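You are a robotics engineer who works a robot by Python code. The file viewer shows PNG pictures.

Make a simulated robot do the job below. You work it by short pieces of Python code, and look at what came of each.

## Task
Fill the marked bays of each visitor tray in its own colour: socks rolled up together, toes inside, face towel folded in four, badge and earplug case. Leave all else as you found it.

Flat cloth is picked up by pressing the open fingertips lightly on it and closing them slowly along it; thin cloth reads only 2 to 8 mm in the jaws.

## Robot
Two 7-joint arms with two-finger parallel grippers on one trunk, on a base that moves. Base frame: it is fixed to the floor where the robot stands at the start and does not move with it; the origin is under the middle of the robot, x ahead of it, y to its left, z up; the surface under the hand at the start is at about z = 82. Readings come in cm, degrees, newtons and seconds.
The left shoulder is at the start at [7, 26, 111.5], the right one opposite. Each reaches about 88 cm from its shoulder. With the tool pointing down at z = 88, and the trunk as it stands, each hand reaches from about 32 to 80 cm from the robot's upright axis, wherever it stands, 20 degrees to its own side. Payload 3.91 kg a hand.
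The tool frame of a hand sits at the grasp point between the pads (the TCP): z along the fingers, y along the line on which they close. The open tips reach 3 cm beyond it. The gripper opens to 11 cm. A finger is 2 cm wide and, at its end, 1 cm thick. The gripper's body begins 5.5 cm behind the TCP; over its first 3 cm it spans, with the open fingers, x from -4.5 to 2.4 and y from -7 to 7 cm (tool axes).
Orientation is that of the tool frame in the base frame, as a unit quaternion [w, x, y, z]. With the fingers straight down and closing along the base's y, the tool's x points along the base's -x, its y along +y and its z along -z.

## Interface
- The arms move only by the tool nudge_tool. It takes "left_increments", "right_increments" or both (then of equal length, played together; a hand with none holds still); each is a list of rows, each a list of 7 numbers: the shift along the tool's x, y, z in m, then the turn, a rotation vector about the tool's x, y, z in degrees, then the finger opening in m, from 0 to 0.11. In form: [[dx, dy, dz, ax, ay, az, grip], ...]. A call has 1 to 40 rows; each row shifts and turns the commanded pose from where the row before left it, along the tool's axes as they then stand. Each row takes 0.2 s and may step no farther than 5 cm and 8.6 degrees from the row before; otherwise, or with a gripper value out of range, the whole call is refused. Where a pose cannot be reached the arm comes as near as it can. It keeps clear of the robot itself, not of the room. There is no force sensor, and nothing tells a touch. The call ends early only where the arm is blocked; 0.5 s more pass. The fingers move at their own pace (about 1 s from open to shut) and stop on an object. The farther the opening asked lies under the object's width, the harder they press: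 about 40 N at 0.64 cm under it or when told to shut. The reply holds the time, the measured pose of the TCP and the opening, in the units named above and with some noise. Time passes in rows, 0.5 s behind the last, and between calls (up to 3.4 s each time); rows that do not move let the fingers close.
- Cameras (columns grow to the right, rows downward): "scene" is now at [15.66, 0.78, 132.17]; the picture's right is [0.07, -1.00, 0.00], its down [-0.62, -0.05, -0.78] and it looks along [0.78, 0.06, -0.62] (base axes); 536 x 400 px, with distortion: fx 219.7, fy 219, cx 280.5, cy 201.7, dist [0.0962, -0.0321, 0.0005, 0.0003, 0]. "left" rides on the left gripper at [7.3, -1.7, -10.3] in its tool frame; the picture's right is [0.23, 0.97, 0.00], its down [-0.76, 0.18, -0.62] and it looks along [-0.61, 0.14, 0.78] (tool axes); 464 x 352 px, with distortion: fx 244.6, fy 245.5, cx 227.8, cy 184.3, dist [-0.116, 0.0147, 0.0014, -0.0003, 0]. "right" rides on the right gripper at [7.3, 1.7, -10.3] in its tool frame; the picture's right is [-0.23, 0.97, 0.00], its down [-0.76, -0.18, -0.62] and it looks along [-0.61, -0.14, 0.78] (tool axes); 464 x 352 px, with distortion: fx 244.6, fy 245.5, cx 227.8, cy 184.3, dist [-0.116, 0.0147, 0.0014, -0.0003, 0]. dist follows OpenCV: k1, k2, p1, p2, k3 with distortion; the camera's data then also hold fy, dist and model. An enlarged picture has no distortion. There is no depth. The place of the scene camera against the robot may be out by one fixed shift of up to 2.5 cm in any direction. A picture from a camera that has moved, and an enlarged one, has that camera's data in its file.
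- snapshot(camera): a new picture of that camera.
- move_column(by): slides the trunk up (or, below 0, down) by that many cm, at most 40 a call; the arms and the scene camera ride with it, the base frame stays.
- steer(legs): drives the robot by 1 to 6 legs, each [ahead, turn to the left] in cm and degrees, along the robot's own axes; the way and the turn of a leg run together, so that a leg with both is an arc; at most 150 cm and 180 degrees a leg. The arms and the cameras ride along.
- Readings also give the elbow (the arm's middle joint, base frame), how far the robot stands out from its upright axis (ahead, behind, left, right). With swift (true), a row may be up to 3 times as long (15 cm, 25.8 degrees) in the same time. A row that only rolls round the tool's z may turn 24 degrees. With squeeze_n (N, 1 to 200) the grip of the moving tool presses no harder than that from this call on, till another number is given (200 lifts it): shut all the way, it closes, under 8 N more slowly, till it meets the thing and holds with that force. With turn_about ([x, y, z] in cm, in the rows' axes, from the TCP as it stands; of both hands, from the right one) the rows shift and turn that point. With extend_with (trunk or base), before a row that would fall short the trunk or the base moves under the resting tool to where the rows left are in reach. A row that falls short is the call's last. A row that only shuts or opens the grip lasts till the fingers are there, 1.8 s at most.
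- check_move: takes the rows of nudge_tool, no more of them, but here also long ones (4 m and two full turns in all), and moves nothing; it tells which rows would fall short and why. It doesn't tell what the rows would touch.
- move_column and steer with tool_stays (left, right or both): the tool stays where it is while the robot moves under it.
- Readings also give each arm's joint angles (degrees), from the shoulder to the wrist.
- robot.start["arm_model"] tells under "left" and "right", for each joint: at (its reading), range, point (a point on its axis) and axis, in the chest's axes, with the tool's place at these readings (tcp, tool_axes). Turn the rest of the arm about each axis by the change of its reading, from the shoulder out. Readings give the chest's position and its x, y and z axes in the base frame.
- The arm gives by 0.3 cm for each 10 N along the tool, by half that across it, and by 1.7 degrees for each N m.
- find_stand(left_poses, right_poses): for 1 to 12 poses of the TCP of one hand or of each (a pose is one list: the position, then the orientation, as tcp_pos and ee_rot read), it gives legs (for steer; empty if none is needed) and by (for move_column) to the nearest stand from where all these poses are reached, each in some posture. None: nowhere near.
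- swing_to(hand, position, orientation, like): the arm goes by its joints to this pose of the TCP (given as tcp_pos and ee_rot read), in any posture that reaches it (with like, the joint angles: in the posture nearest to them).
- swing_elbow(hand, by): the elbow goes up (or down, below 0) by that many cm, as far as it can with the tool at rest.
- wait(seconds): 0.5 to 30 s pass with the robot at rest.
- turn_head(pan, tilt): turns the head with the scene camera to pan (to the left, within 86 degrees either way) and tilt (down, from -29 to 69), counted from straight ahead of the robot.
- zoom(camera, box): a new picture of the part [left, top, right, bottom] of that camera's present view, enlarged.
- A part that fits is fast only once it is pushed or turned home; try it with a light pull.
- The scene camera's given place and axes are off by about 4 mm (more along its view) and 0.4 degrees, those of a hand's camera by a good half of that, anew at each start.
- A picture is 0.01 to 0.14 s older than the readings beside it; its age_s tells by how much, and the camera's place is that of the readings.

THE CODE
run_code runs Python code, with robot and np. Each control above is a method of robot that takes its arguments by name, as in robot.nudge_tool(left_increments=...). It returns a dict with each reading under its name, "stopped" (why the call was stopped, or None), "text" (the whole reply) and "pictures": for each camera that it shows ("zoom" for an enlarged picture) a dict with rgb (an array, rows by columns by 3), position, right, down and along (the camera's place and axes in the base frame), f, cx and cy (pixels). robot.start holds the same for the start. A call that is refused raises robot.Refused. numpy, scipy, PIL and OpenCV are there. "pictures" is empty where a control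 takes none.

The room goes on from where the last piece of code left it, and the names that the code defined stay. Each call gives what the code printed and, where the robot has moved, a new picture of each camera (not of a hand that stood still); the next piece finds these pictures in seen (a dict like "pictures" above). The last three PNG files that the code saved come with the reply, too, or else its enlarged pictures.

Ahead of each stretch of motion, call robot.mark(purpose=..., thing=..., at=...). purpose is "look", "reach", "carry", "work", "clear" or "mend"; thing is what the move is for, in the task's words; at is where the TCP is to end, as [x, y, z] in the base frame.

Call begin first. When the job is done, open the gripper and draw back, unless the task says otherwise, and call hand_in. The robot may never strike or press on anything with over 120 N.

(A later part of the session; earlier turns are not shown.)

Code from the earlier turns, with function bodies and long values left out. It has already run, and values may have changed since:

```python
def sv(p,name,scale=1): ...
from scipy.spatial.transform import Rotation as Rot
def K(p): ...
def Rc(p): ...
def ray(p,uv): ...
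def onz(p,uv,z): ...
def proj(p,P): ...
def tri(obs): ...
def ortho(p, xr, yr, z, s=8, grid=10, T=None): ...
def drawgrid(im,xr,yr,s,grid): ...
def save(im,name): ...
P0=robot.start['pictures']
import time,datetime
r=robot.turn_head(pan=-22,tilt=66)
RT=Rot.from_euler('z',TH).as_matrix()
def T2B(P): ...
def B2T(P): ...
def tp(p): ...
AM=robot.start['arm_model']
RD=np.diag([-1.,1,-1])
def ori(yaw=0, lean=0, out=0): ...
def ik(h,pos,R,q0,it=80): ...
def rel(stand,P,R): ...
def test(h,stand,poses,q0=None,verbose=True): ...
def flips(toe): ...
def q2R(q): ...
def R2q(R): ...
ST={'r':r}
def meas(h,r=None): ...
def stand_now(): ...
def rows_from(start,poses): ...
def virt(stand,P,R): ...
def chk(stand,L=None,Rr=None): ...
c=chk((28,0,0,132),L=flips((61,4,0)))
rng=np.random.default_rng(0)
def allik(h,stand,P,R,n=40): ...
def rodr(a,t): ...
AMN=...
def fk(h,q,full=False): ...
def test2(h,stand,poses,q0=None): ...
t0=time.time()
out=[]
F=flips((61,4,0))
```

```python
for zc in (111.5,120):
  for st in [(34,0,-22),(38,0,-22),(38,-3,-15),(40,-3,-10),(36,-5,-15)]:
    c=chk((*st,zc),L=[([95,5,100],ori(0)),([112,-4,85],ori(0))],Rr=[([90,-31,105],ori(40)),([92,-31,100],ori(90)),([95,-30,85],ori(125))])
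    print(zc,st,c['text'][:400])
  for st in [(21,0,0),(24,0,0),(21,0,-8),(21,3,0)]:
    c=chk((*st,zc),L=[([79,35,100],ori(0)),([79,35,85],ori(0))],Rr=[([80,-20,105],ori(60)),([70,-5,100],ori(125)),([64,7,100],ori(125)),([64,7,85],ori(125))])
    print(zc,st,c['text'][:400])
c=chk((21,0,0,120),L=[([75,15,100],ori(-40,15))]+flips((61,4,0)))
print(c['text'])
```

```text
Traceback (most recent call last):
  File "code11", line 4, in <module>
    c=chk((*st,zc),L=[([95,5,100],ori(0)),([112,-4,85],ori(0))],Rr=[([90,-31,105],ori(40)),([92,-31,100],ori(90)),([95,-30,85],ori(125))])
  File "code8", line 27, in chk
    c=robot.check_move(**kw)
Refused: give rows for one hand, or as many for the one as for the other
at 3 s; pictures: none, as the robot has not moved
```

```python
def chk(stand,L=None,Rr=None):
    kw={}
    n=max(len(L or []),len(Rr or []))
    for h,ps in (('left',L),('right',Rr)):
        if ps:
            ps=list(ps)+[ps[-1]]*(n-len(ps))
            kw[h+'_increments']=rows_from(meas(h),[(*virt(stand,P,R),5) for P,R in ps])
    return robot.check_move(**kw)
def short(t): return t.replace('; with extend_with the robot looks for a place from which the rows are in reach','').replace(' (1 is at the shoulder)','')
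for zc in (111.5,120):
  for st in [(34,0,-22),(38,0,-22),(38,-3,-15),(40,-3,-10),(36,-5,-15)]:
    c=chk((*st,zc),L=[([95,5,100],ori(0)),([112,-4,85],ori(0))],Rr=[([90,-31,105],ori(40)),([92,-31,100],ori(90)),([95,-30,85],ori(125))])
    print(zc,st,short(c['text'])[:400])
  for st in [(21,0,0),(24,0,0),(21,0,-8),(21,3,0)]:
    c=chk((*st,zc),L=[([79,35,100],ori(0)),([79,35,85],ori(0))],Rr=[([80,-20,105],ori(60)),([70,-5,100],ori(125)),([64,7,100],ori(125)),([64,7,85],ori(125))])
    print(zc,st,short(c['text'])[:400])
c=chk((21,0,0,120),L=[([75,15,100],ori(-40,15))]+flips((61,4,0)))
print(c['text'])
```

```text
111.5 (34, 0, -22) left hand would fall short: row 2, 3 (row 2: joint 3 at its end; short by 3.3 cm and 0.0 degrees; another posture of the arm reaches the last pose)
111.5 (38, 0, -22) left hand would fall short: row 1, 2 (row 1: joint 5, 7 at its end; short by 2.0 cm and 5.0 degrees; another posture of the arm reaches the last pose)
111.5 (38, -3, -15) left hand would fall short: row 2, 3 (row 2: joint 3 at its end; short by 1.1 cm and 0.0 degrees; another posture of the arm reaches the last pose)
111.5 (40, -3, -10) left hand would fall short: row 2, 3 (row 2: joint 3 at its end; short by 1.7 cm and 0.0 degrees; another posture of the arm reaches the last pose)
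111.5 (36, -5, -15) left hand would fall short: row 2, 3 (row 2: joint 3 at its end; short by 2.7 cm and 0.0 degrees; another posture of the arm reaches the last pose)
111.5 (21, 0, 0) every row is in reach
111.5 (24, 0, 0) every row is in reach
111.5 (21, 0, -8) right hand would fall short: row 3 (row 3: the arm would meet the robot's body; short by 2.0 cm and 0.0 degrees; another posture of the arm reaches the last pose)
111.5 (21, 3, 0) every row is in reach
120 (34, 0, -22) left hand would fall short: row 2, 3 (row 2: joint 3 at its end; short by 3.6 cm and 0.0 degrees; another posture of the arm reaches the last pose)
right hand would fall short: row 3 (row 3: joint 3 at its end; short by 1.9 cm and 4.0 degrees; another posture of the arm reaches the last pose)
120 (38, 0, -22) left hand would fall short: row 1, 2 (row 1: joint 5, 7 at its end; short by 4.1 cm and 6.0 degrees; another posture of the arm reaches the last pose)
120 (38, -3, -15) left hand would fall short: row 1, 2, 3 (row 1: joint 5, 7 at its end; short by 1.2 cm and 1.0 degrees; another posture of the arm reaches the last pose)
120 (40, -3, -10) left hand would fall short: row 1, 2, 3 (row 1: joint 5, 7 at its end; short by 1.2 cm and 1.0 degrees; another posture of the arm reaches the last pose)
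120 (36, -5, -15) left hand would fall short: row 2, 3 (row 2: joint 3 at its end; short by 3.1 cm and 0.0 degrees; another posture of the arm reaches the last pose)
120 (21, 0, 0) every row is in reach
120 (24, 0, 0) every row is in reach
120 (21, 0, -8) right hand would fall short: row 3 (row 3: the arm would meet the robot's body; short by 0.7 cm and 0.0 degrees; another posture of the arm reaches the last pose)
120 (21, 3, 0) every row is in reach
every row is in reach
at 3 s; pictures: scene
```

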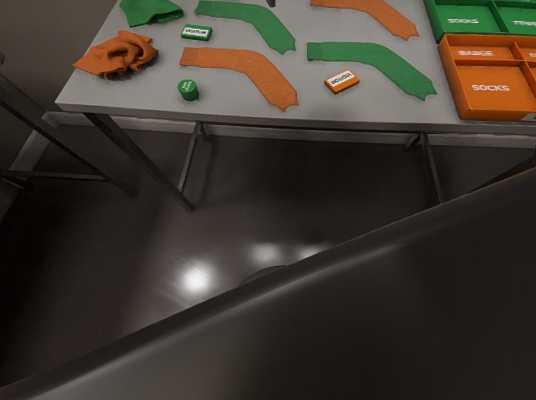

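```python
from scipy.interpolate import PchipInterpolator
CMD={}
def R2a(R,yaw0=0):
    a=Rot.from_matrix(R@RD.T).as_euler('ZXY',degrees=True)
    y=a[0]+360*np.round((yaw0-a[0])/360)
    return np.array([y,a[1],-a[2]])
def sync(h,yaw0=None,g=None):
    p,R,o=meas(h)
    if yaw0 is None: yaw0=CMD[h][3] if h in CMD else 0
    if g is None: g=CMD[h][6] if h in CMD else o
    CMD[h]=np.r_[p,R2a(R,yaw0),g]
def W(p,yaw=0,lean=0,out=0,g=11): return np.r_[np.array(p,float),yaw,lean,out,g]
def cost(a,b,v,w):
    ang=np.degrees(Rot.from_matrix(ori(*a[3:6]).T@ori(*b[3:6])).magnitude())
    ang=max(ang,abs(a[3]-b[3]))
    return max(np.linalg.norm(a[:3]-b[:3])/v,ang/w,abs(a[6]-b[6])/2.0,0.3)
def plan(L=None,R=None,v=3.5,w=7.0,start=None):
    start=start or CMD
    wp={h:[start[h]]+list(x) for h,x in (('left',L),('right',R)) if x is not None}
    n=len(next(iter(wp.values())));assert all(len(x)==n for x in wp.values())
    vs=v if hasattr(v,'__len__') else [v]*(n-1)
    t=np.r_[0,np.cumsum([max(cost(x[i],x[i+1],vs[i],w) for x in wp.values()) for i in range(n-1)])]
    f={h:PchipInterpolator(t,np.array(x)) for h,x in wp.items()}
    N=int(np.ceil(t[-1]))+2
    while True:
        wts=np.ones(N);wts[0]=wts[-1]=.35
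        if N>4: wts[1]=wts[-2]=.75
        s=np.cumsum(wts)/wts.sum()*t[-1]
        out={h:f[h](s) for h in f};ok=True
        for h in out:
            rows=np.array(torows(start[h],out[h]))
            if np.linalg.norm(rows[:,:3],axis=1).max()>.0485 or np.linalg.norm(rows[:,3:6],axis=1).max()>8.4: ok=False
        if ok: return out
        N+=1
def torows(s0,states):
    return rows_from((s0[:3],ori(*s0[3:6])),[(s[:3],ori(*s[3:6]),s[6]) for s in states])
def show(r=None):
    r=r or ST['r']
    if r.get('stopped'): print('STOPPED',r['stopped'])
    for k in r:
        if 'short' in k: print(k,r[k])
    for h in ('left','right'):
        p,R,o=meas(h,r)
        print(h,'pos',p.round(2),'ang',R2a(R,CMD[h][3]).round(1),'open',o,'| err',(p-CMD[h][:3]).round(2),'q',r[h+'_joint angles'])
    print('stand',[float(x) for x in stand_now()],'t',r['clock'])
PICS={}
def play(states,check=True,quiet=False,**kw):
    n=len(next(iter(states.values())))
    for i in range(0,n,40):
        a={h+'_increments':torows(CMD[h],s[i:i+40]) for h,s in states.items()}
        if check:
            c=robot.check_move(**a)
            if 'fall short' in c['text']:
                print('CHECK FAILED',i,short(c['text']));raise RuntimeError('unreachable')
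        r=robot.nudge_tool(**a,**kw);ST['r']=r
        for h,s in states.items(): CMD[h]=np.array(s[i:i+40][-1])
        if r['stopped'] or 'short' in r['text']:
            print(r['text']);raise RuntimeError('stopped')
    if not quiet: show()
    return r
def dry(states):
    a={h+'_increments':torows(CMD[h],s[::max(1,int(np.ceil(len(s)/39)))].tolist() and np.vstack([s[::max(1,int(np.ceil(len(s)/39)))],s[-1:]])) for h,s in states.items()}
    print(len(next(iter(states.values()))),'rows',short(robot.check_move(**a)['text']))
def go(L=None,R=None,v=3.5,w=7.0,**kw): return play(plan(L,R,v,w),**kw)
def mark(purpose,thing,at): robot.mark(purpose=purpose,thing=thing,at=[float(x) for x in T2B(np.array(at,float)[:3])])
def snap(cam): return tp(robot.snapshot(camera=cam)['pictures'][cam])
def zoom(cam,box): return tp(robot.zoom(camera=cam,box=[int(x) for x in box])['pictures']['zoom'])
def drive(legs,**kw):
    h0=stand_now()[2]
    r=robot.steer(legs=legs,**kw);ST['r']=r
    for h in CMD: sync(h,CMD[h][3]+stand_now()[2]-h0)
    show();return r
def column(by,**kw):
    r=robot.move_column(by=by,**kw);ST['r']=r
    for h in CMD: sync(h)
    show();return r
sync('left');sync('right');print(CMD)
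Rb=Rot.from_euler('z',25.9,degrees=True).as_matrix()
tgt=Rb@np.array([57,-12,0])+[0,0,104]
mark('reach','far orange sock',tgt)
go(R=[W(tgt,143+25.9,g=4.5)],w=8)
```

```text
{'left': array([ 39.08685564,  49.67331191, 107.62      ,  25.8       ,   0.        ,  -0.        ,  11.01      ]), 'right': array([ 63.30399723,   1.99025986, 107.12      ,  25.91459152,   0.        ,  -0.        ,  10.99      ])}
left pos [ 39.1   49.69 107.6 ] ang [25.8  0.  -0. ] open 11.01 | err [ 0.01  0.02 -0.02] q [129.8, 24.9, -121.3, 82.3, -83.7, 36.8, 139.4]
right pos [ 56.44  14.11 103.99] ang [169.1  -0.    0.3] open 4.53 | err [-0.07  0.01 -0.01] q [130.9, 5.7, -129.5, 83.9, -60.0, 44.0, 22.4]
stand [0.07, 0.12, 25.9, 111.45] t 7.6
at 8 s; pictures: scene, right
```

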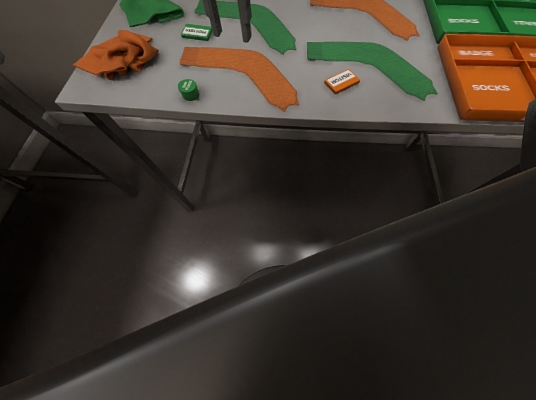

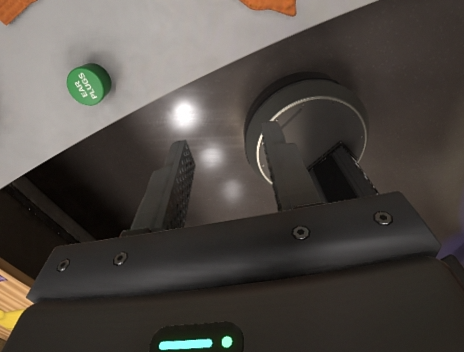

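```python
p=seen['right'];sv(p,'a.png',2)
for z in (15,25,35):
    print(z,onz(p,[(257,150),(310,97),(366,135),(311,168),(342,143)],z).round(1).tolist())
```

```text
15 [[13.5, 18.8, 15.0], [14.4, -13.9, 15.0], [-19.7, -20.6, 15.0], [-14.5, 8.6, 15.0], [-14.4, -10.3, 15.0]]
25 [[18.4, 15.2, 25.0], [19.2, -14.3, 25.0], [-11.4, -20.3, 25.0], [-6.8, 5.9, 25.0], [-6.8, -11.0, 25.0]]
35 [[23.2, 11.5, 35.0], [24.0, -14.7, 35.0], [-3.2, -20.0, 35.0], [0.9, 3.3, 35.0], [0.9, -11.7, 35.0]]
at 8 s; pictures: a.png
```

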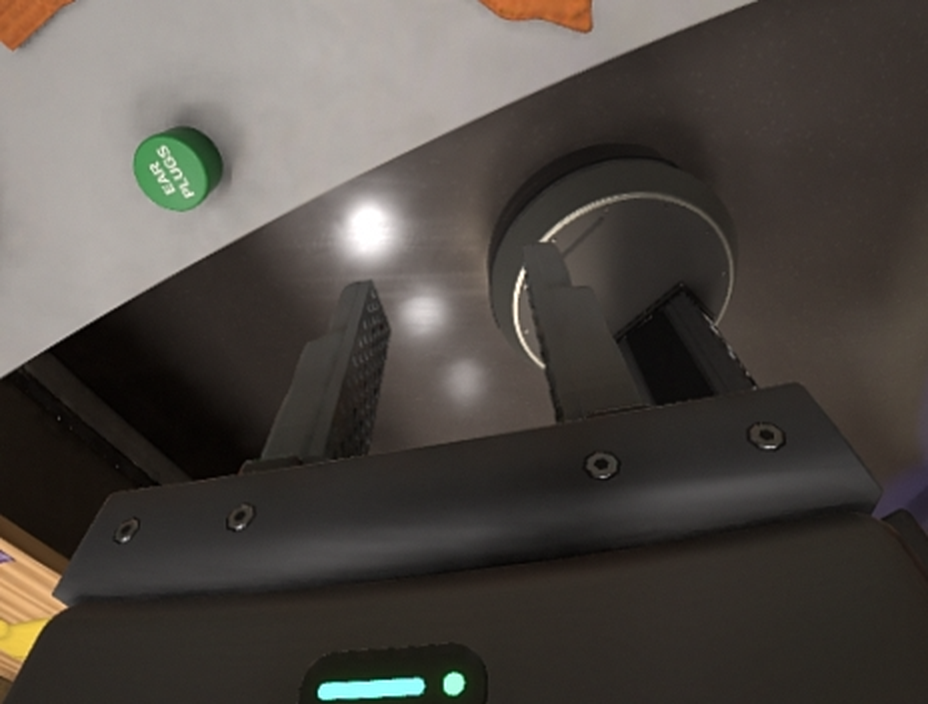

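```python
PA=tp(seen['right'])
mark('reach','far orange sock',[93,-32,104])
r=robot.turn_head(pan=5,tilt=45);ST['r']=r
drive([[0,-28],[41.5,-13]])
```

```text
left pos [104.29   5.91 107.5 ] ang [-14.9  -0.1   0. ] open 11.01 | err [0. 0. 0.] q [129.8, 25.0, -121.2, 82.4, -83.8, 36.7, 139.4]
right pos [ 94.31 -32.36 104.1 ] ang [128.1  -0.1   0.1] open 4.53 | err [0. 0. 0.] q [130.9, 5.7, -129.5, 83.9, -60.1, 44.0, 22.3]
stand [42.13, -6.17, -14.9, 111.55] t 13.6
at 14 s; pictures: scene, right, left
```

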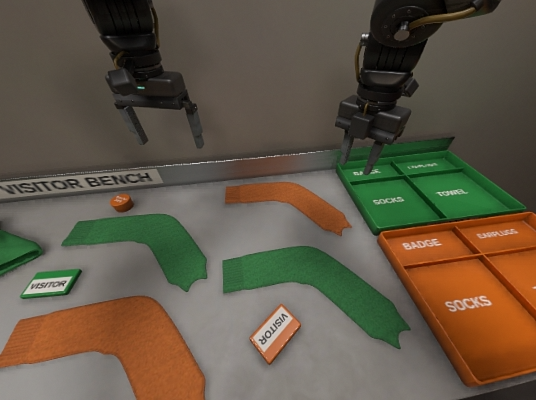

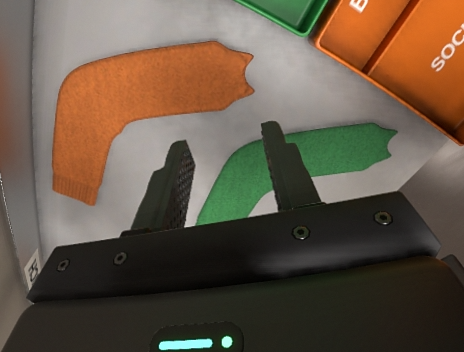

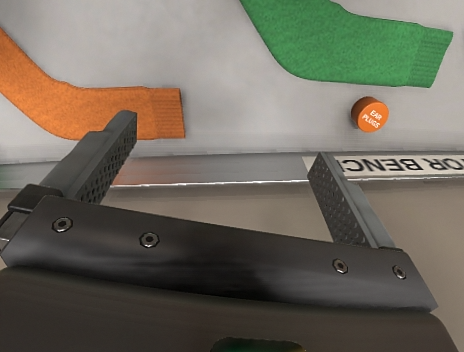

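```python
def grab():
    return {k:tp(v) for k,v in seen.items()}
A1=grab()
def tile(ims,name,cols=None):
    cols=cols or len(ims)
    H=max(i.shape[0] for i in ims);Wd=max(i.shape[1] for i in ims)
    rows=int(np.ceil(len(ims)/cols));o=np.zeros((H*rows,Wd*cols,3),np.uint8)
    for k,i in enumerate(ims): o[k//cols*H:k//cols*H+i.shape[0],k%cols*Wd:k%cols*Wd+i.shape[1]]=i
    save(o,name)
tile([ortho(A1[k],(78,122),(-42,10),82,s=12,grid=5) for k in ('scene','right','left')]+[ortho(tp(P0['right']),(78,122),(-42,10),82,s=12,grid=5)],'a.png',2)
print(tri([(A1['left'],(180,88)),(A1['right'],(94,205))]))
print(tri([(A1['left'],(185,137)),(A1['right'],(54,191))]))
print(tri([(A1['right'],(253,56)),(A1['scene'],(351,225))]))
print(tri([(A1['right'],(253,93)),(A1['scene'],(340,235))]))
print(tri([(A1['right'],(398,131)),(A1['scene'],(410,330))]))
print(tri([(A1['right'],(391,156)),(A1['scene'],(401,348))]))
```

```text
(array([107.02680111,  -1.16458739,  82.45412667]), [0.03, 0.03])
(array([114.6468536 ,  -1.42584839,  82.57405173]), [0.14, 0.14])
(array([ 92.20559552, -35.41190736,  82.33742095]), [0.12, 0.12])
(array([ 89.85323356, -31.32039849,  81.81222223]), [0.21, 0.21])
(array([ 66.39577264, -36.44345187,  81.14462568]), [0.24, 0.24])
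(array([ 63.99200219, -32.73574203,  81.45083416]), [0.41, 0.41])
at 14 s; pictures: a.png
```

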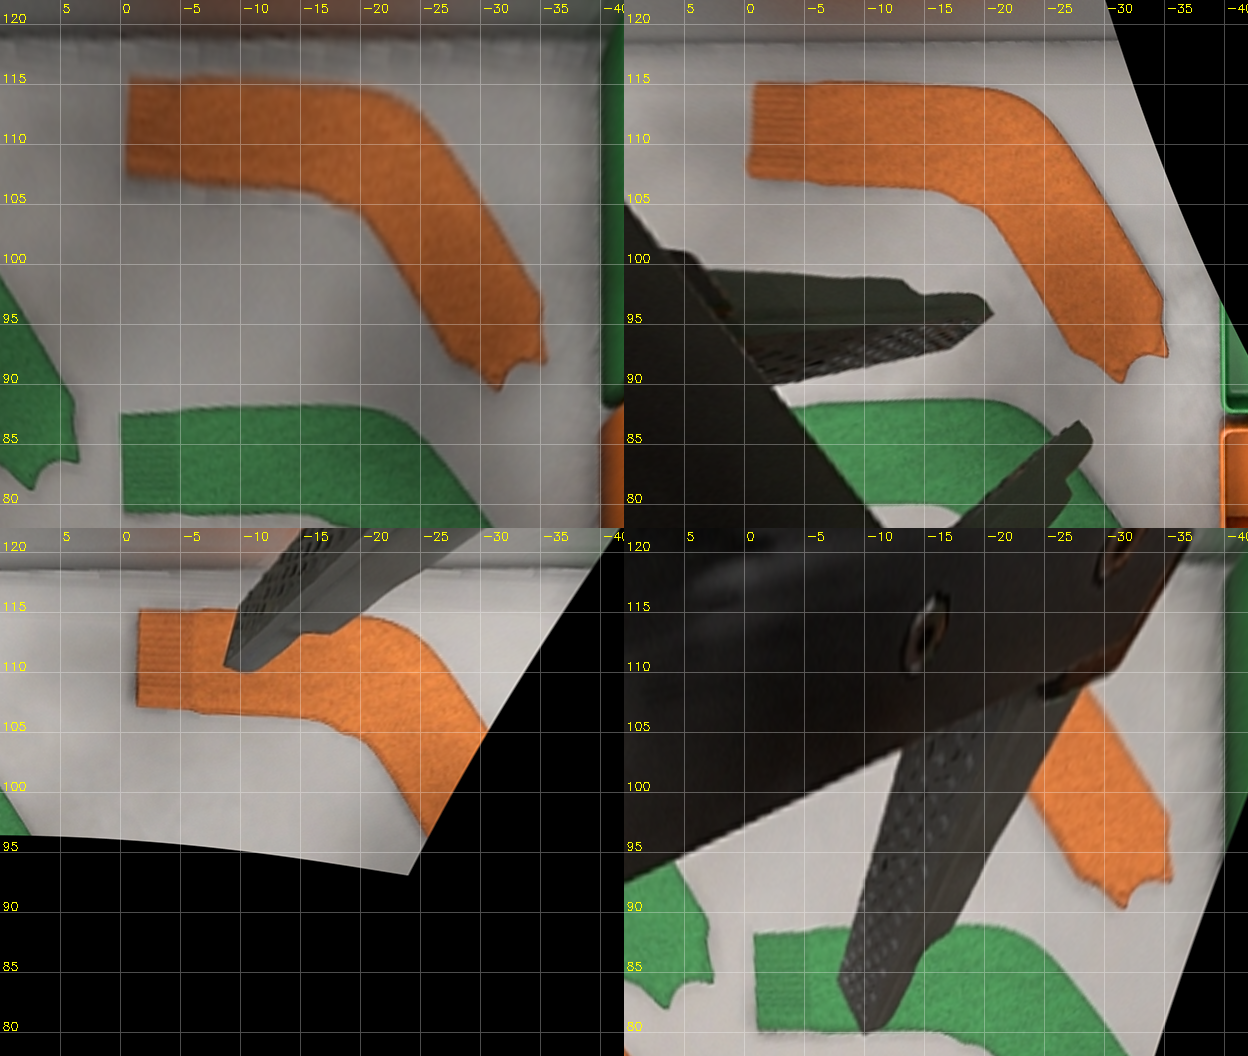

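```python
d=np.array([.838,.545,0]);gv=np.array([0,1.,0])
cL=np.array([111.1,-4.9,0]);cR=np.array([95.4,-30.9,0])
Z=lambda z:np.array([0,0,z])
st=plan(L=[W(cL+[-1,1,92],0,g=4.2),W(cL+Z(86.6),0,g=4.2)],R=[W(cR+Z(92),123,g=4.2),W(cR+Z(86.6),123,g=4.2)],v=[3.5,2])
dry(st)
mark('reach','far orange sock',cL+Z(85.2))
play(st)
```

```text
11 rows every row is in reach
left pos [111.02  -4.76  86.43] ang [ 0.1  0.1 -0.1] open 4.18 | err [-0.08  0.14 -0.17] q [102.5, 8.3, -123.3, 55.9, -70.3, 27.6, 153.8]
right pos [ 95.33 -30.94  86.59] ang [123.3   0.4   0.1] open 4.26 | err [-0.07 -0.04 -0.01] q [110.7, 5.3, -127.5, 83.9, -56.8, 24.4, 30.6]
stand [42.16, -6.19, -14.9, 111.5] t 16.3
at 16 s; pictures: scene, right, left
```

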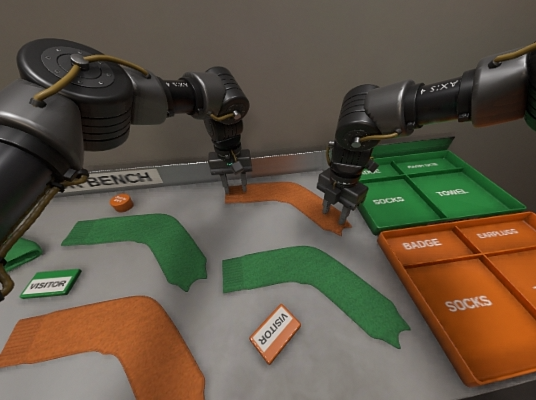

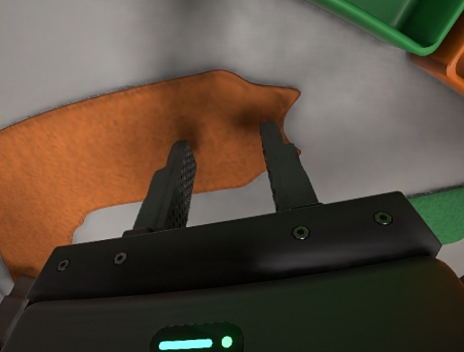

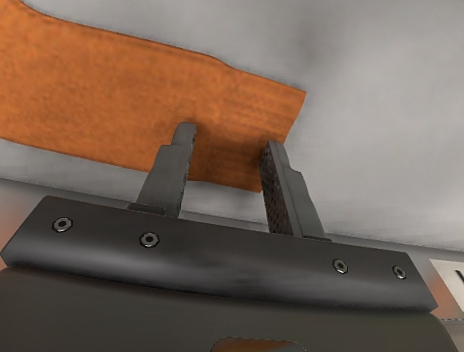

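```python
A2=grab()
mark('reach','far orange sock',cL+Z(85.15))
go(L=[W(cL+Z(85.15),0,g=4.2)],R=[W(cR+Z(85.15),123,g=4.2)],v=1)
```

```text
left pos [110.81  -4.79  85.33] ang [0.1 0.1 0.1] open 4.18 | err [-0.29  0.11  0.18] q [101.2, 8.5, -123.0, 55.9, -69.5, 26.4, 154.1]
right pos [ 95.44 -31.05  85.25] ang [123.3  -0.1  -0.1] open 4.19 | err [ 0.04 -0.15  0.1 ] q [109.1, 5.3, -127.7, 83.5, -56.1, 22.7, 30.5]
stand [42.08, -6.17, -14.9, 111.5] t 17.7
at 18 s; pictures: scene, right, left
```

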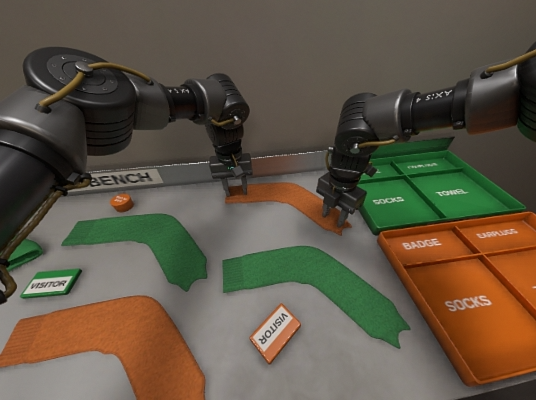

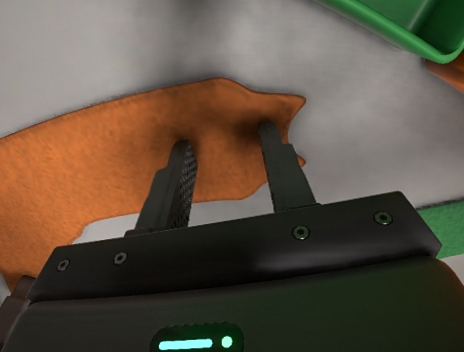

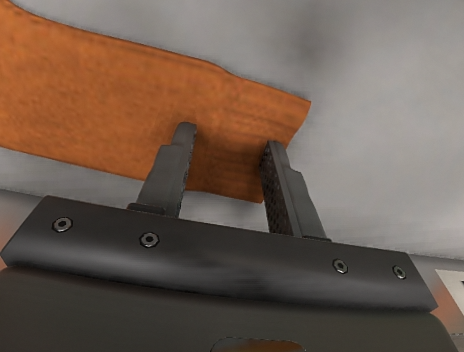

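```python
def pinch_states(h,dirv,g_end=0.0,step=.5,keep=True,dz=0,gmin=.8):
    s=CMD[h].copy();g0=s[6];out=[]
    n=int(np.ceil((g0-gmin)/step))
    for g in np.linspace(g0,gmin,n+1)[1:]:
        t=s.copy();t[6]=g
        if keep: t[:3]+=np.array(dirv)*(g0-g)/2
        t[2]+=dz*(g0-g)/(g0-gmin)
        out.append(t)
    t=out[-1].copy();t[6]=g_end;out+= [t,t.copy()]
    return np.array(out)
mark('reach','far orange sock',cL-1.7*gv+Z(85.1))
play({'left':pinch_states('left',-gv,dz=-.05),'right':pinch_states('right',d,dz=-.05)})
```

```text
left pos [110.92  -6.55  85.23] ang [-0.1  0.5  0.1] open 0.34 | err [-0.18  0.05  0.13] q [100.5, 5.0, -123.9, 51.5, -70.0, 28.1, 153.1]
right pos [ 96.79 -29.77  85.15] ang [123.3  -0.2  -0.1] open 0.36 | err [-0.04  0.2   0.05] q [108.4, 2.7, -127.9, 79.1, -56.4, 24.6, 29.3]
stand [42.08, -6.16, -14.9, 111.5] t 20.2
at 20 s; pictures: scene, right, left
```

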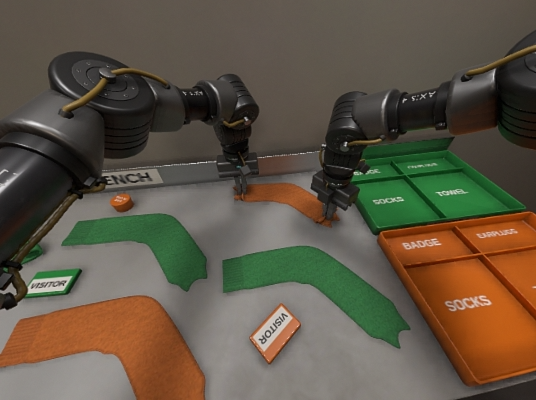

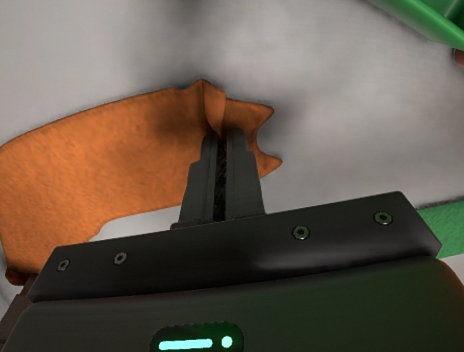

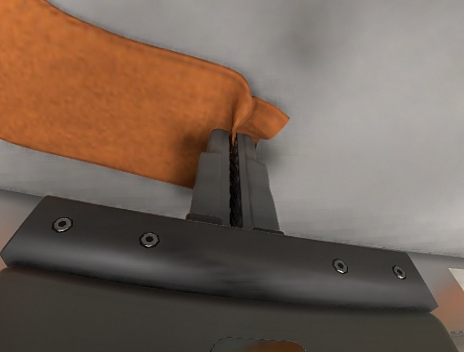

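```python
PL0=CMD['left'].copy();PR0=CMD['right'].copy()
def off(s,dp,dyaw=0,**k):
    t=s.copy();t[:3]+=dp;t[3]+=dyaw
    for a,i in (('lean',4),('out',5),('g',6)):
        if a in k: t[i]=k[a]
    return t
st=plan(L=[off(PL0,[-1,0,7]),off(PL0,[-7,5,17])],R=[off(PR0,[-1,0,7]),off(PR0,[-7,5,17])],v=2.5)
dry(st)
mark('carry','far orange sock',PL0[:3]+[-7,5,17])
play(st)
```

```text
10 rows every row is in reach
left pos [104.21  -1.67 101.96] ang [-0.2  0.2  0.1] open 0.33 | err [ 0.11 -0.07 -0.14] q [123.2, 17.1, -120.6, 81.6, -75.8, 33.8, 164.8]
right pos [ 89.91 -24.91 102.03] ang [123.3  -0.2  -0. ] open 0.36 | err [ 0.09  0.06 -0.07] q [127.4, 5.4, -115.4, 95.1, -65.1, 35.1, 40.9]
stand [42.15, -6.24, -14.9, 111.59] t 22.7
at 23 s; pictures: scene, right, left
```

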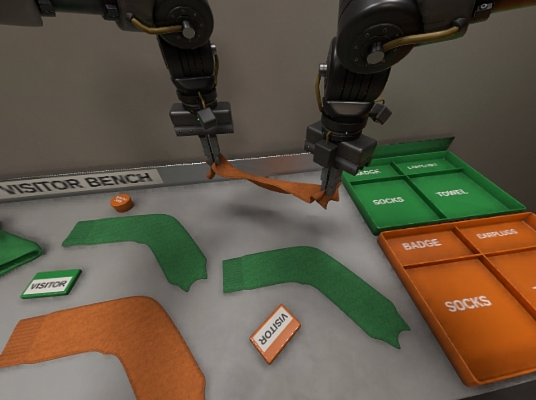

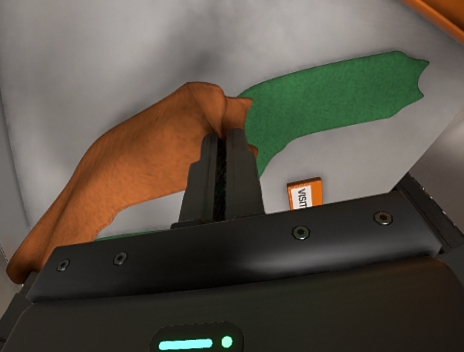

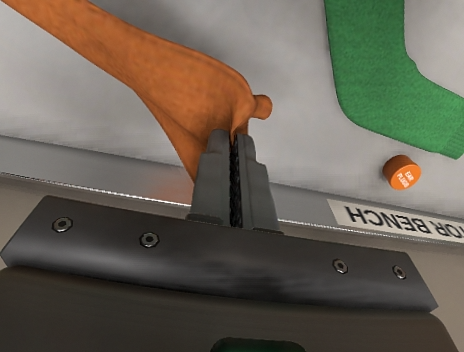

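```python
A3=grab()
z=zoom('scene',[195,130,355,240]);sv(z,'a.png',1.6)
sv(A3['left'],'b.png',2);sv(A3['right'],'c.png',2)
```

```text
at 24 s; pictures: a.png, b.png, c.png
```

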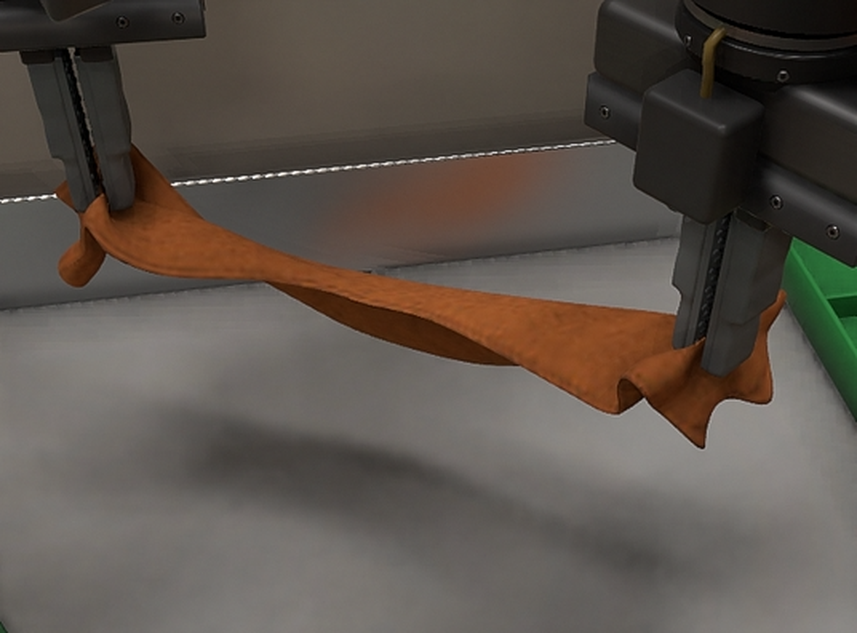

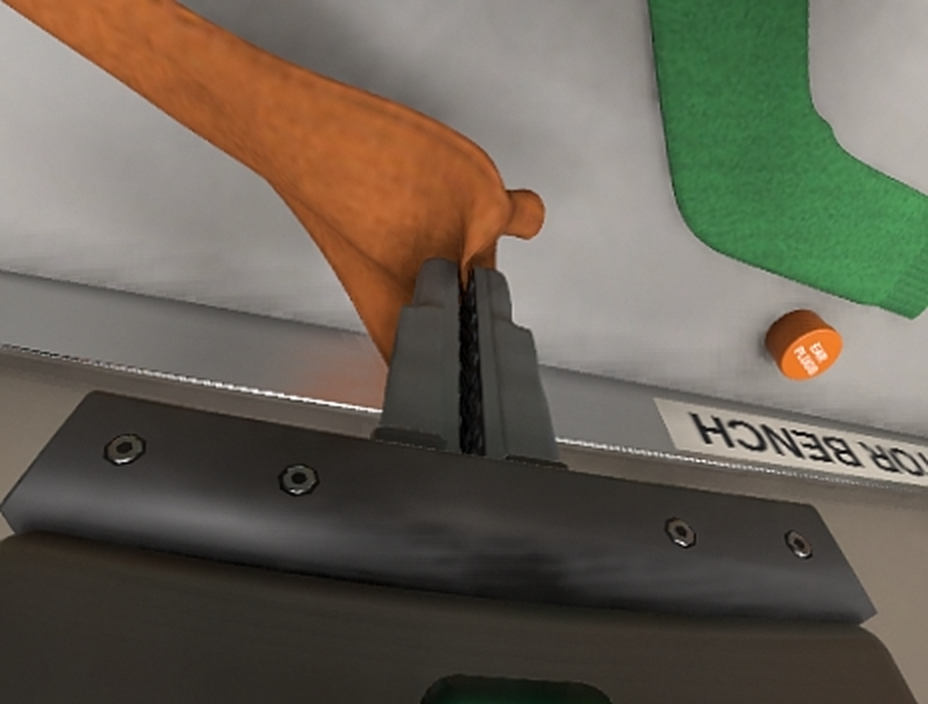

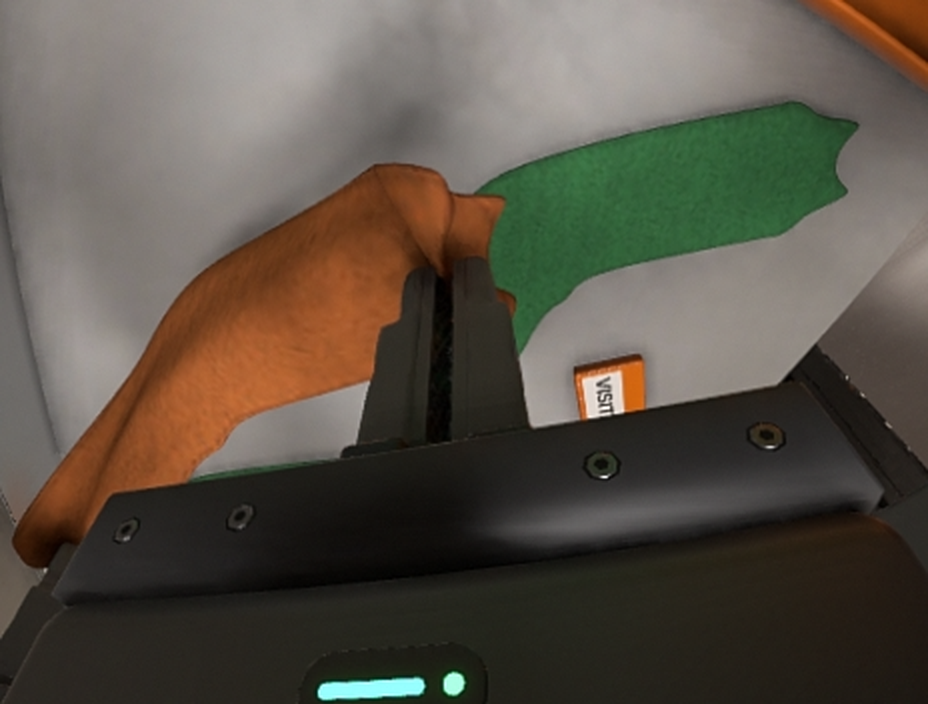

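```python
mark('carry','far orange sock',[80,18,102])
drive([[-20.5,15]])
r=robot.turn_head(pan=18,tilt=48);ST['r']=r
```

```text
left pos [ 81.3   16.46 101.74] ang [14.7  0.2 -0.1] open 0.33 | err [0. 0. 0.] q [123.1, 17.3, -120.4, 81.6, -76.0, 33.9, 164.9]
right pos [ 73.23  -9.74 101.93] ang [137.8   0.2   0.3] open 0.36 | err [0. 0. 0.] q [127.3, 5.3, -115.5, 94.8, -65.3, 35.4, 40.8]
stand [22.35, -3.56, -0.2, 111.5] t 26.4
at 28 s; pictures: scene, right, left
```

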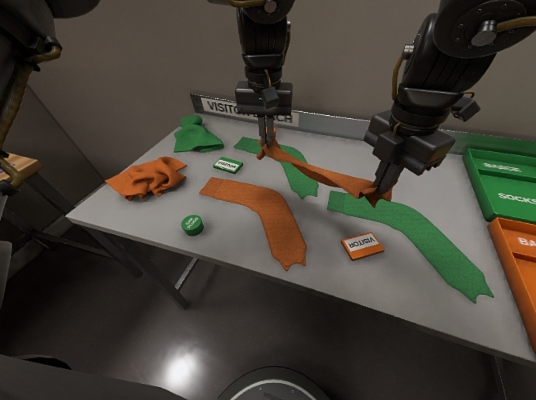

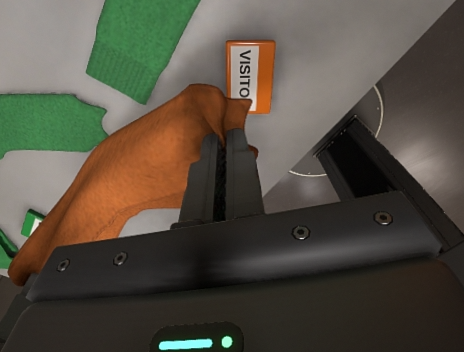

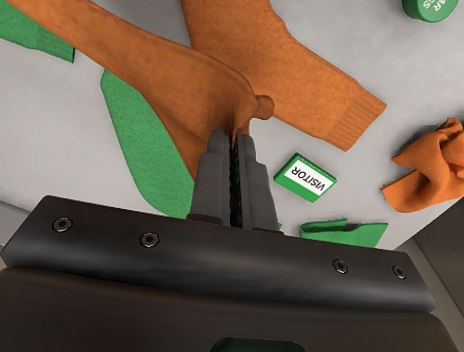

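```python
A4=grab()
tile([ortho(p,(54,90),(-4,44),82.4,s=12,grid=5) for p in (A4['scene'],A4['left'],tp(P0['right']),PA)],'a.png',2)
tile([ortho(p,(86,120),(-40,4),82.4,s=12,grid=5) for p in (A1['right'],A1['left'])],'b.png',2)
```

```text
at 28 s; pictures: a.png, b.png
```

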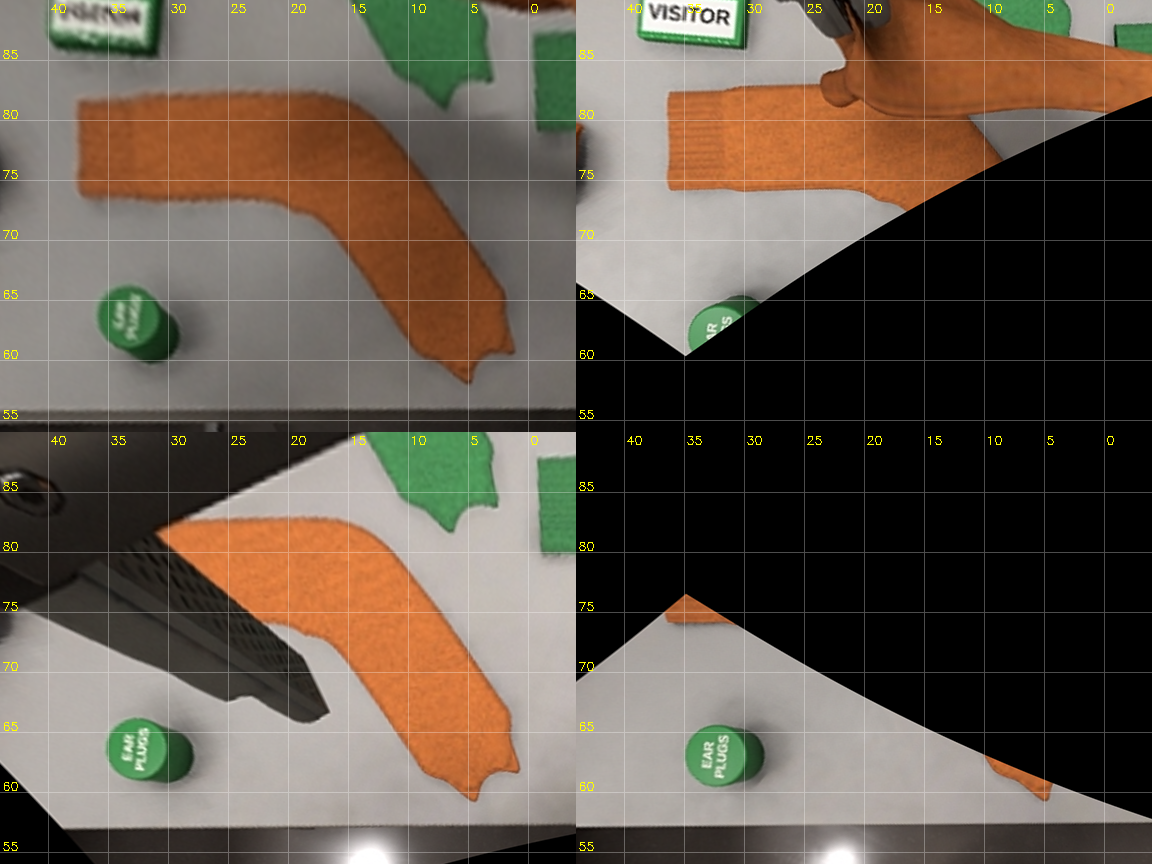

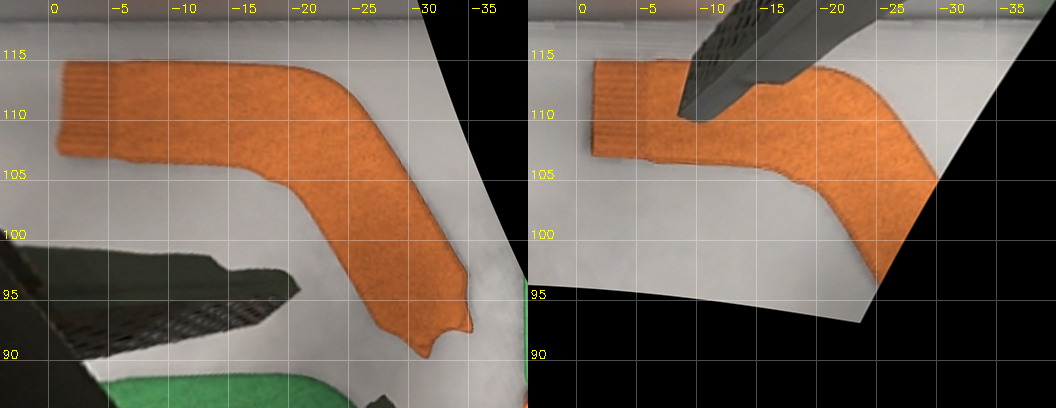

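```python
def rigid(s,src,tgt,ang):
    t=s.copy();Rz=Rot.from_euler('z',ang,degrees=True).as_matrix()
    t[:2]=(Rz@np.r_[s[:2]-src,0])[:2]+tgt;t[3]+=ang;return t
TL=rigid(PL0,[101.15,-17.4],[69.4,19.5],3.7);TR=rigid(PR0,[101.15,-17.4],[69.4,19.5],3.7)
TL[2]=TR[2]=85.7
no=np.array([.885,-.465,0])
prof=[(13,7),(9,5.5),(6,3),(3.5,1.2),(1.3,.2)]
st=plan(L=[off(TL,no*o+Z(h)) for h,o in prof],R=[off(TR,no*o+Z(h)) for h,o in prof],v=[3,2,1.5,1.3,1])
print(TL,TR);dry(st)
mark('carry','far orange sock',TL)
play(st)
```

```text
[78.63231147 30.91958514 85.7         3.7         0.          0.          0.        ] [ 65.89501276   6.67357993  85.7        126.7          0.           0.           0.        ]
17 rows every row is in reach
left pos [78.63 31.04 87.1 ] ang [ 3.7 -0.1  0. ] open 0.33 | err [-0.18  0.22  0.1 ] q [111.6, 37.5, -125.8, 92.0, -67.2, 16.2, 146.3]
right pos [66.06  6.73 86.98] ang [126.7  -0.2  -0.3] open 0.36 | err [-0.02  0.15 -0.02] q [109.7, -17.5, -112.0, 87.7, -62.8, 19.4, 69.3]
stand [22.3, -3.51, -0.2, 111.48] t 34.9
at 35 s; pictures: scene, right, left
```

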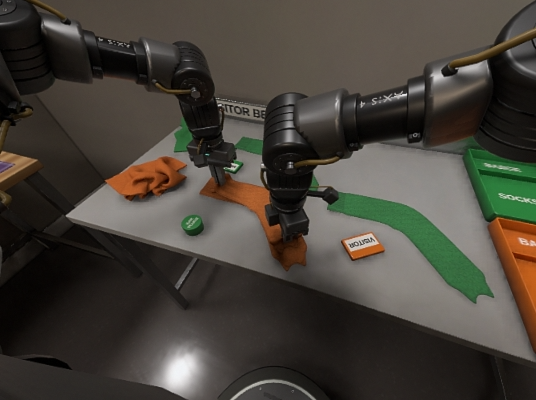

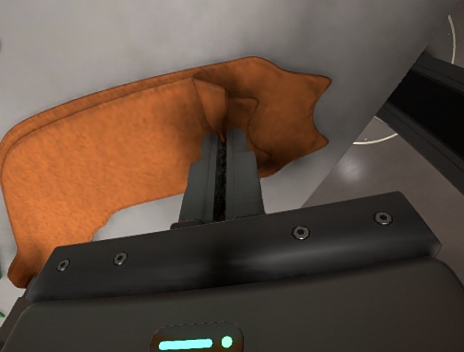

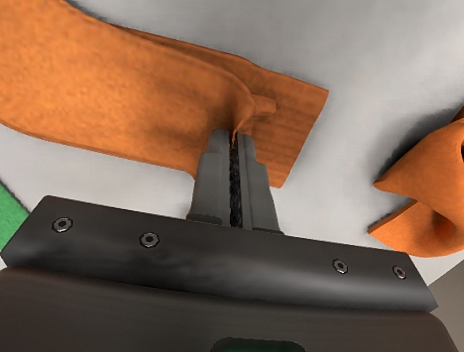

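```python
A5=grab()
tile([zoom('left',[170,40,350,200])['rgb'],zoom('right',[160,40,340,200])['rgb'],zoom('scene',[190,160,270,220])['rgb'],zoom('scene',[250,215,330,275])['rgb']],'a.png',2)
```

```text
at 35 s; pictures: a.png
```

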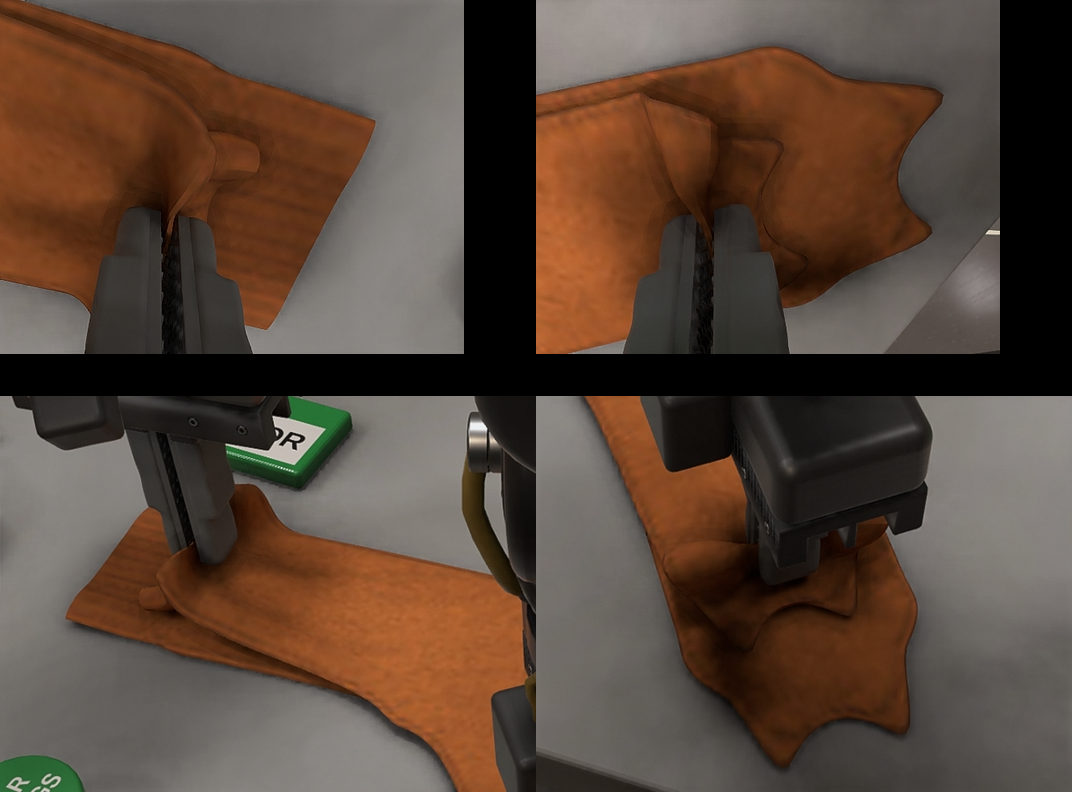

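```python
def spread_states(s,dirv,g0=.6,g1=4.4,step=.6):
    out=[];n=int(np.ceil((g1-g0)/step))
    for g in np.linspace(g0,g1,n+1)[1:]:
        t=s.copy();t[6]=g;t[:3]+=np.array(dirv)*(g-g0)/2;out.append(t)
    return np.array(out)
def cat(*a): return {h:np.vstack([x[h] for x in a]) for h in a[0]}
def last(st): return {h:st[h][-1] for h in st}
Rz=lambda a:Rot.from_euler('z',a,degrees=True).as_matrix()
d2=Rz(3.7)@d;g2=Rz(3.7)@gv
s1=plan(L=[off(TL,[0,0,0.0])],R=[off(TR,[0.1,-.1,0.0])],v=1)
s2={'left':spread_states(s1['left'][-1],g2),'right':spread_states(s1['right'][-1],-d2)}
s2=cat(s2,{h:s2[h][-1:] for h in s2})
mark('carry','far orange sock',TL)
play(cat(s1,s2),quiet=False)
s3=plan(L=[off(CMD['left'],[0,0,4]),W([76,28,99],-15,g=4.4)],R=[off(CMD['right'],[0,0,4]),W([67,-10,99],120,g=4.4)],v=[2,3.5])
mark('clear','orange socks',[67,-10,99])
play(s3)
```

```text
left pos [78.16 32.76 85.86] ang [ 3.7 -0.1 -0.1] open 4.4 | err [-0.35 -0.05  0.16] q [108.8, 40.3, -123.4, 90.9, -68.8, 14.1, 143.0]
right pos [64.5   5.58 85.73] ang [126.7  -0.1  -0.2] open 4.46 | err [0.03 0.14 0.03] q [108.3, -16.1, -111.5, 92.5, -62.8, 16.2, 72.3]
stand [22.3, -3.51, -0.2, 111.5] t 37.5
left pos [75.96 28.09 99.17] ang [-15.1  -0.   -0.1] open 4.4 | err [-0.04  0.09  0.17] q [126.3, 35.7, -124.0, 98.8, -74.7, 26.8, 133.3]
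right pos [ 67.06 -10.13  99.19] ang [119.9  -0.2   0.1] open 4.43 | err [ 0.06 -0.13  0.19] q [123.0, 10.1, -106.3, 111.3, -68.2, 26.5, 71.4]
stand [22.38, -3.43, -0.2, 111.42] t 40.0
at 40 s; pictures: scene, right, left
```

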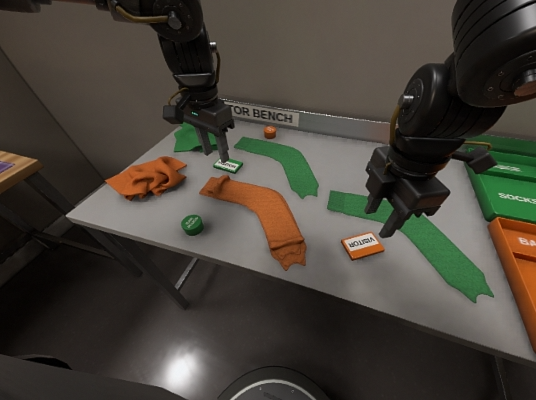

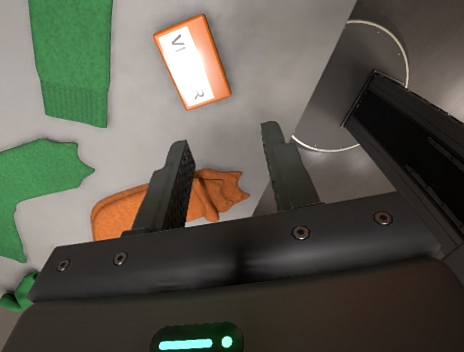

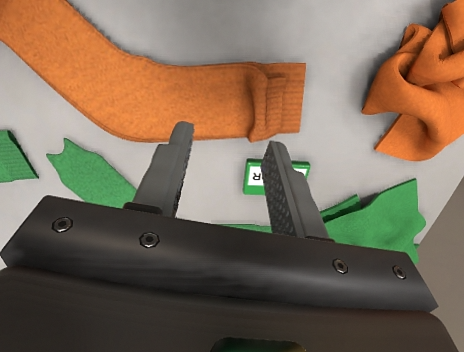

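```python
A6=grab()
tile([zoom('left',[210,40,330,160])['rgb'],zoom('right',[170,140,270,240])['rgb'],zoom('scene',[190,160,270,220])['rgb'],zoom('scene',[250,215,330,275])['rgb']],'a.png',2)
tile([ortho(p,(54,90),(-4,44),82.8,s=12,grid=5) for p in (A6['scene'],A6['left'])],'b.png',2)
```

```text
at 40 s; pictures: a.png, b.png
```

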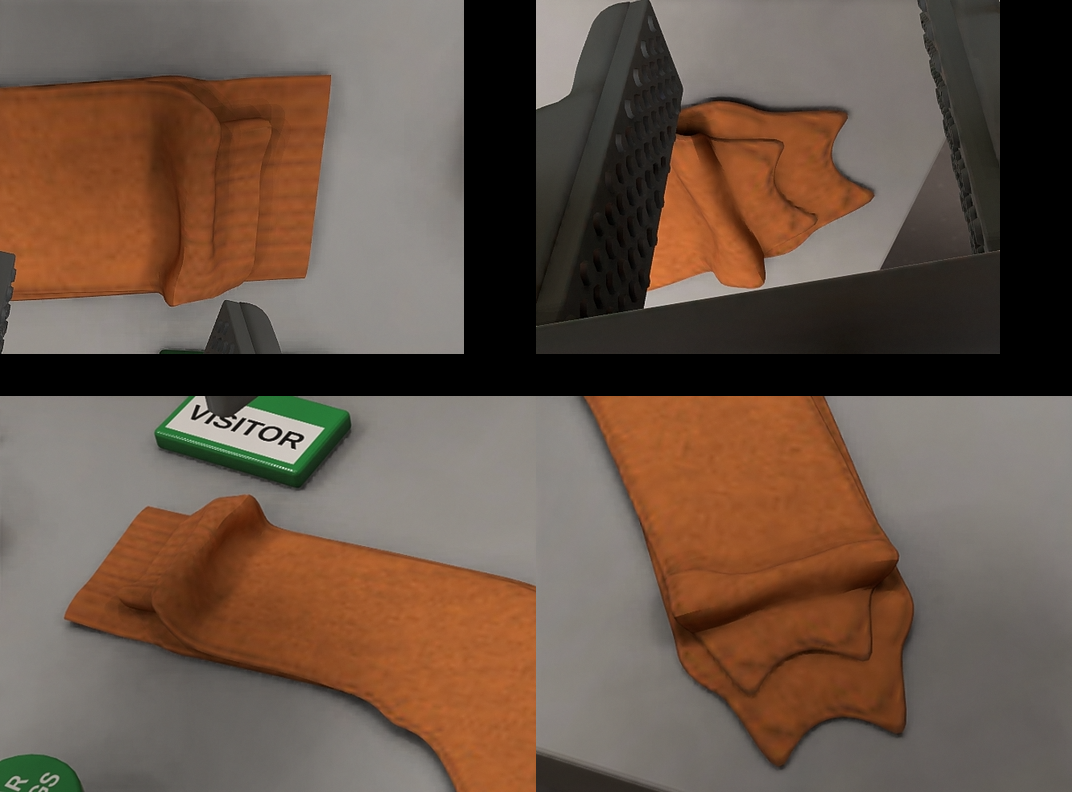

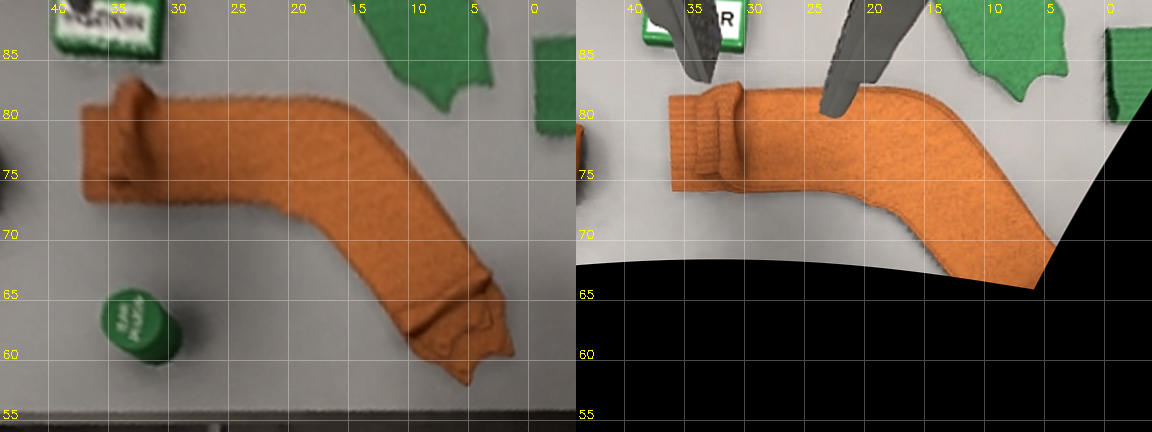

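```python
mL=off(TL,[-.2,0.2,0],g=3.2);mR=off(TR,-0.3*d2,g=3.2);mL[2]=85.3;mR[2]=85.25
s1=plan(L=[off(mL,Z(4)),mL],R=[off(mR,Z(4)),mR],v=[3.5,1.5])
s1=cat(s1,{h:s1[h][-1:] for h in s1})
s2={'left':spread_states(mL,g2,3.2,6.2,.5),'right':spread_states(mR,-d2,3.2,6.6,.57)}
s2=cat(s2,{h:s2[h][-1:] for h in s2})
mark('mend','orange socks',mR)
play(cat(s1,s2))
```

```text
left pos [78.08 32.47 85.52] ang [ 3.9 -0.2  0.2] open 6.23 | err [-0.25 -0.15  0.22] q [108.4, 40.4, -123.2, 91.9, -68.4, 13.2, 144.0]
right pos [64.37  5.66 85.36] ang [126.7  -0.6   0. ] open 6.62 | err [0.08 0.18 0.11] q [107.7, -15.9, -111.6, 93.0, -62.4, 15.1, 72.6]
stand [22.37, -3.47, -0.2, 111.53] t 44.0
at 44 s; pictures: scene, right, left
```

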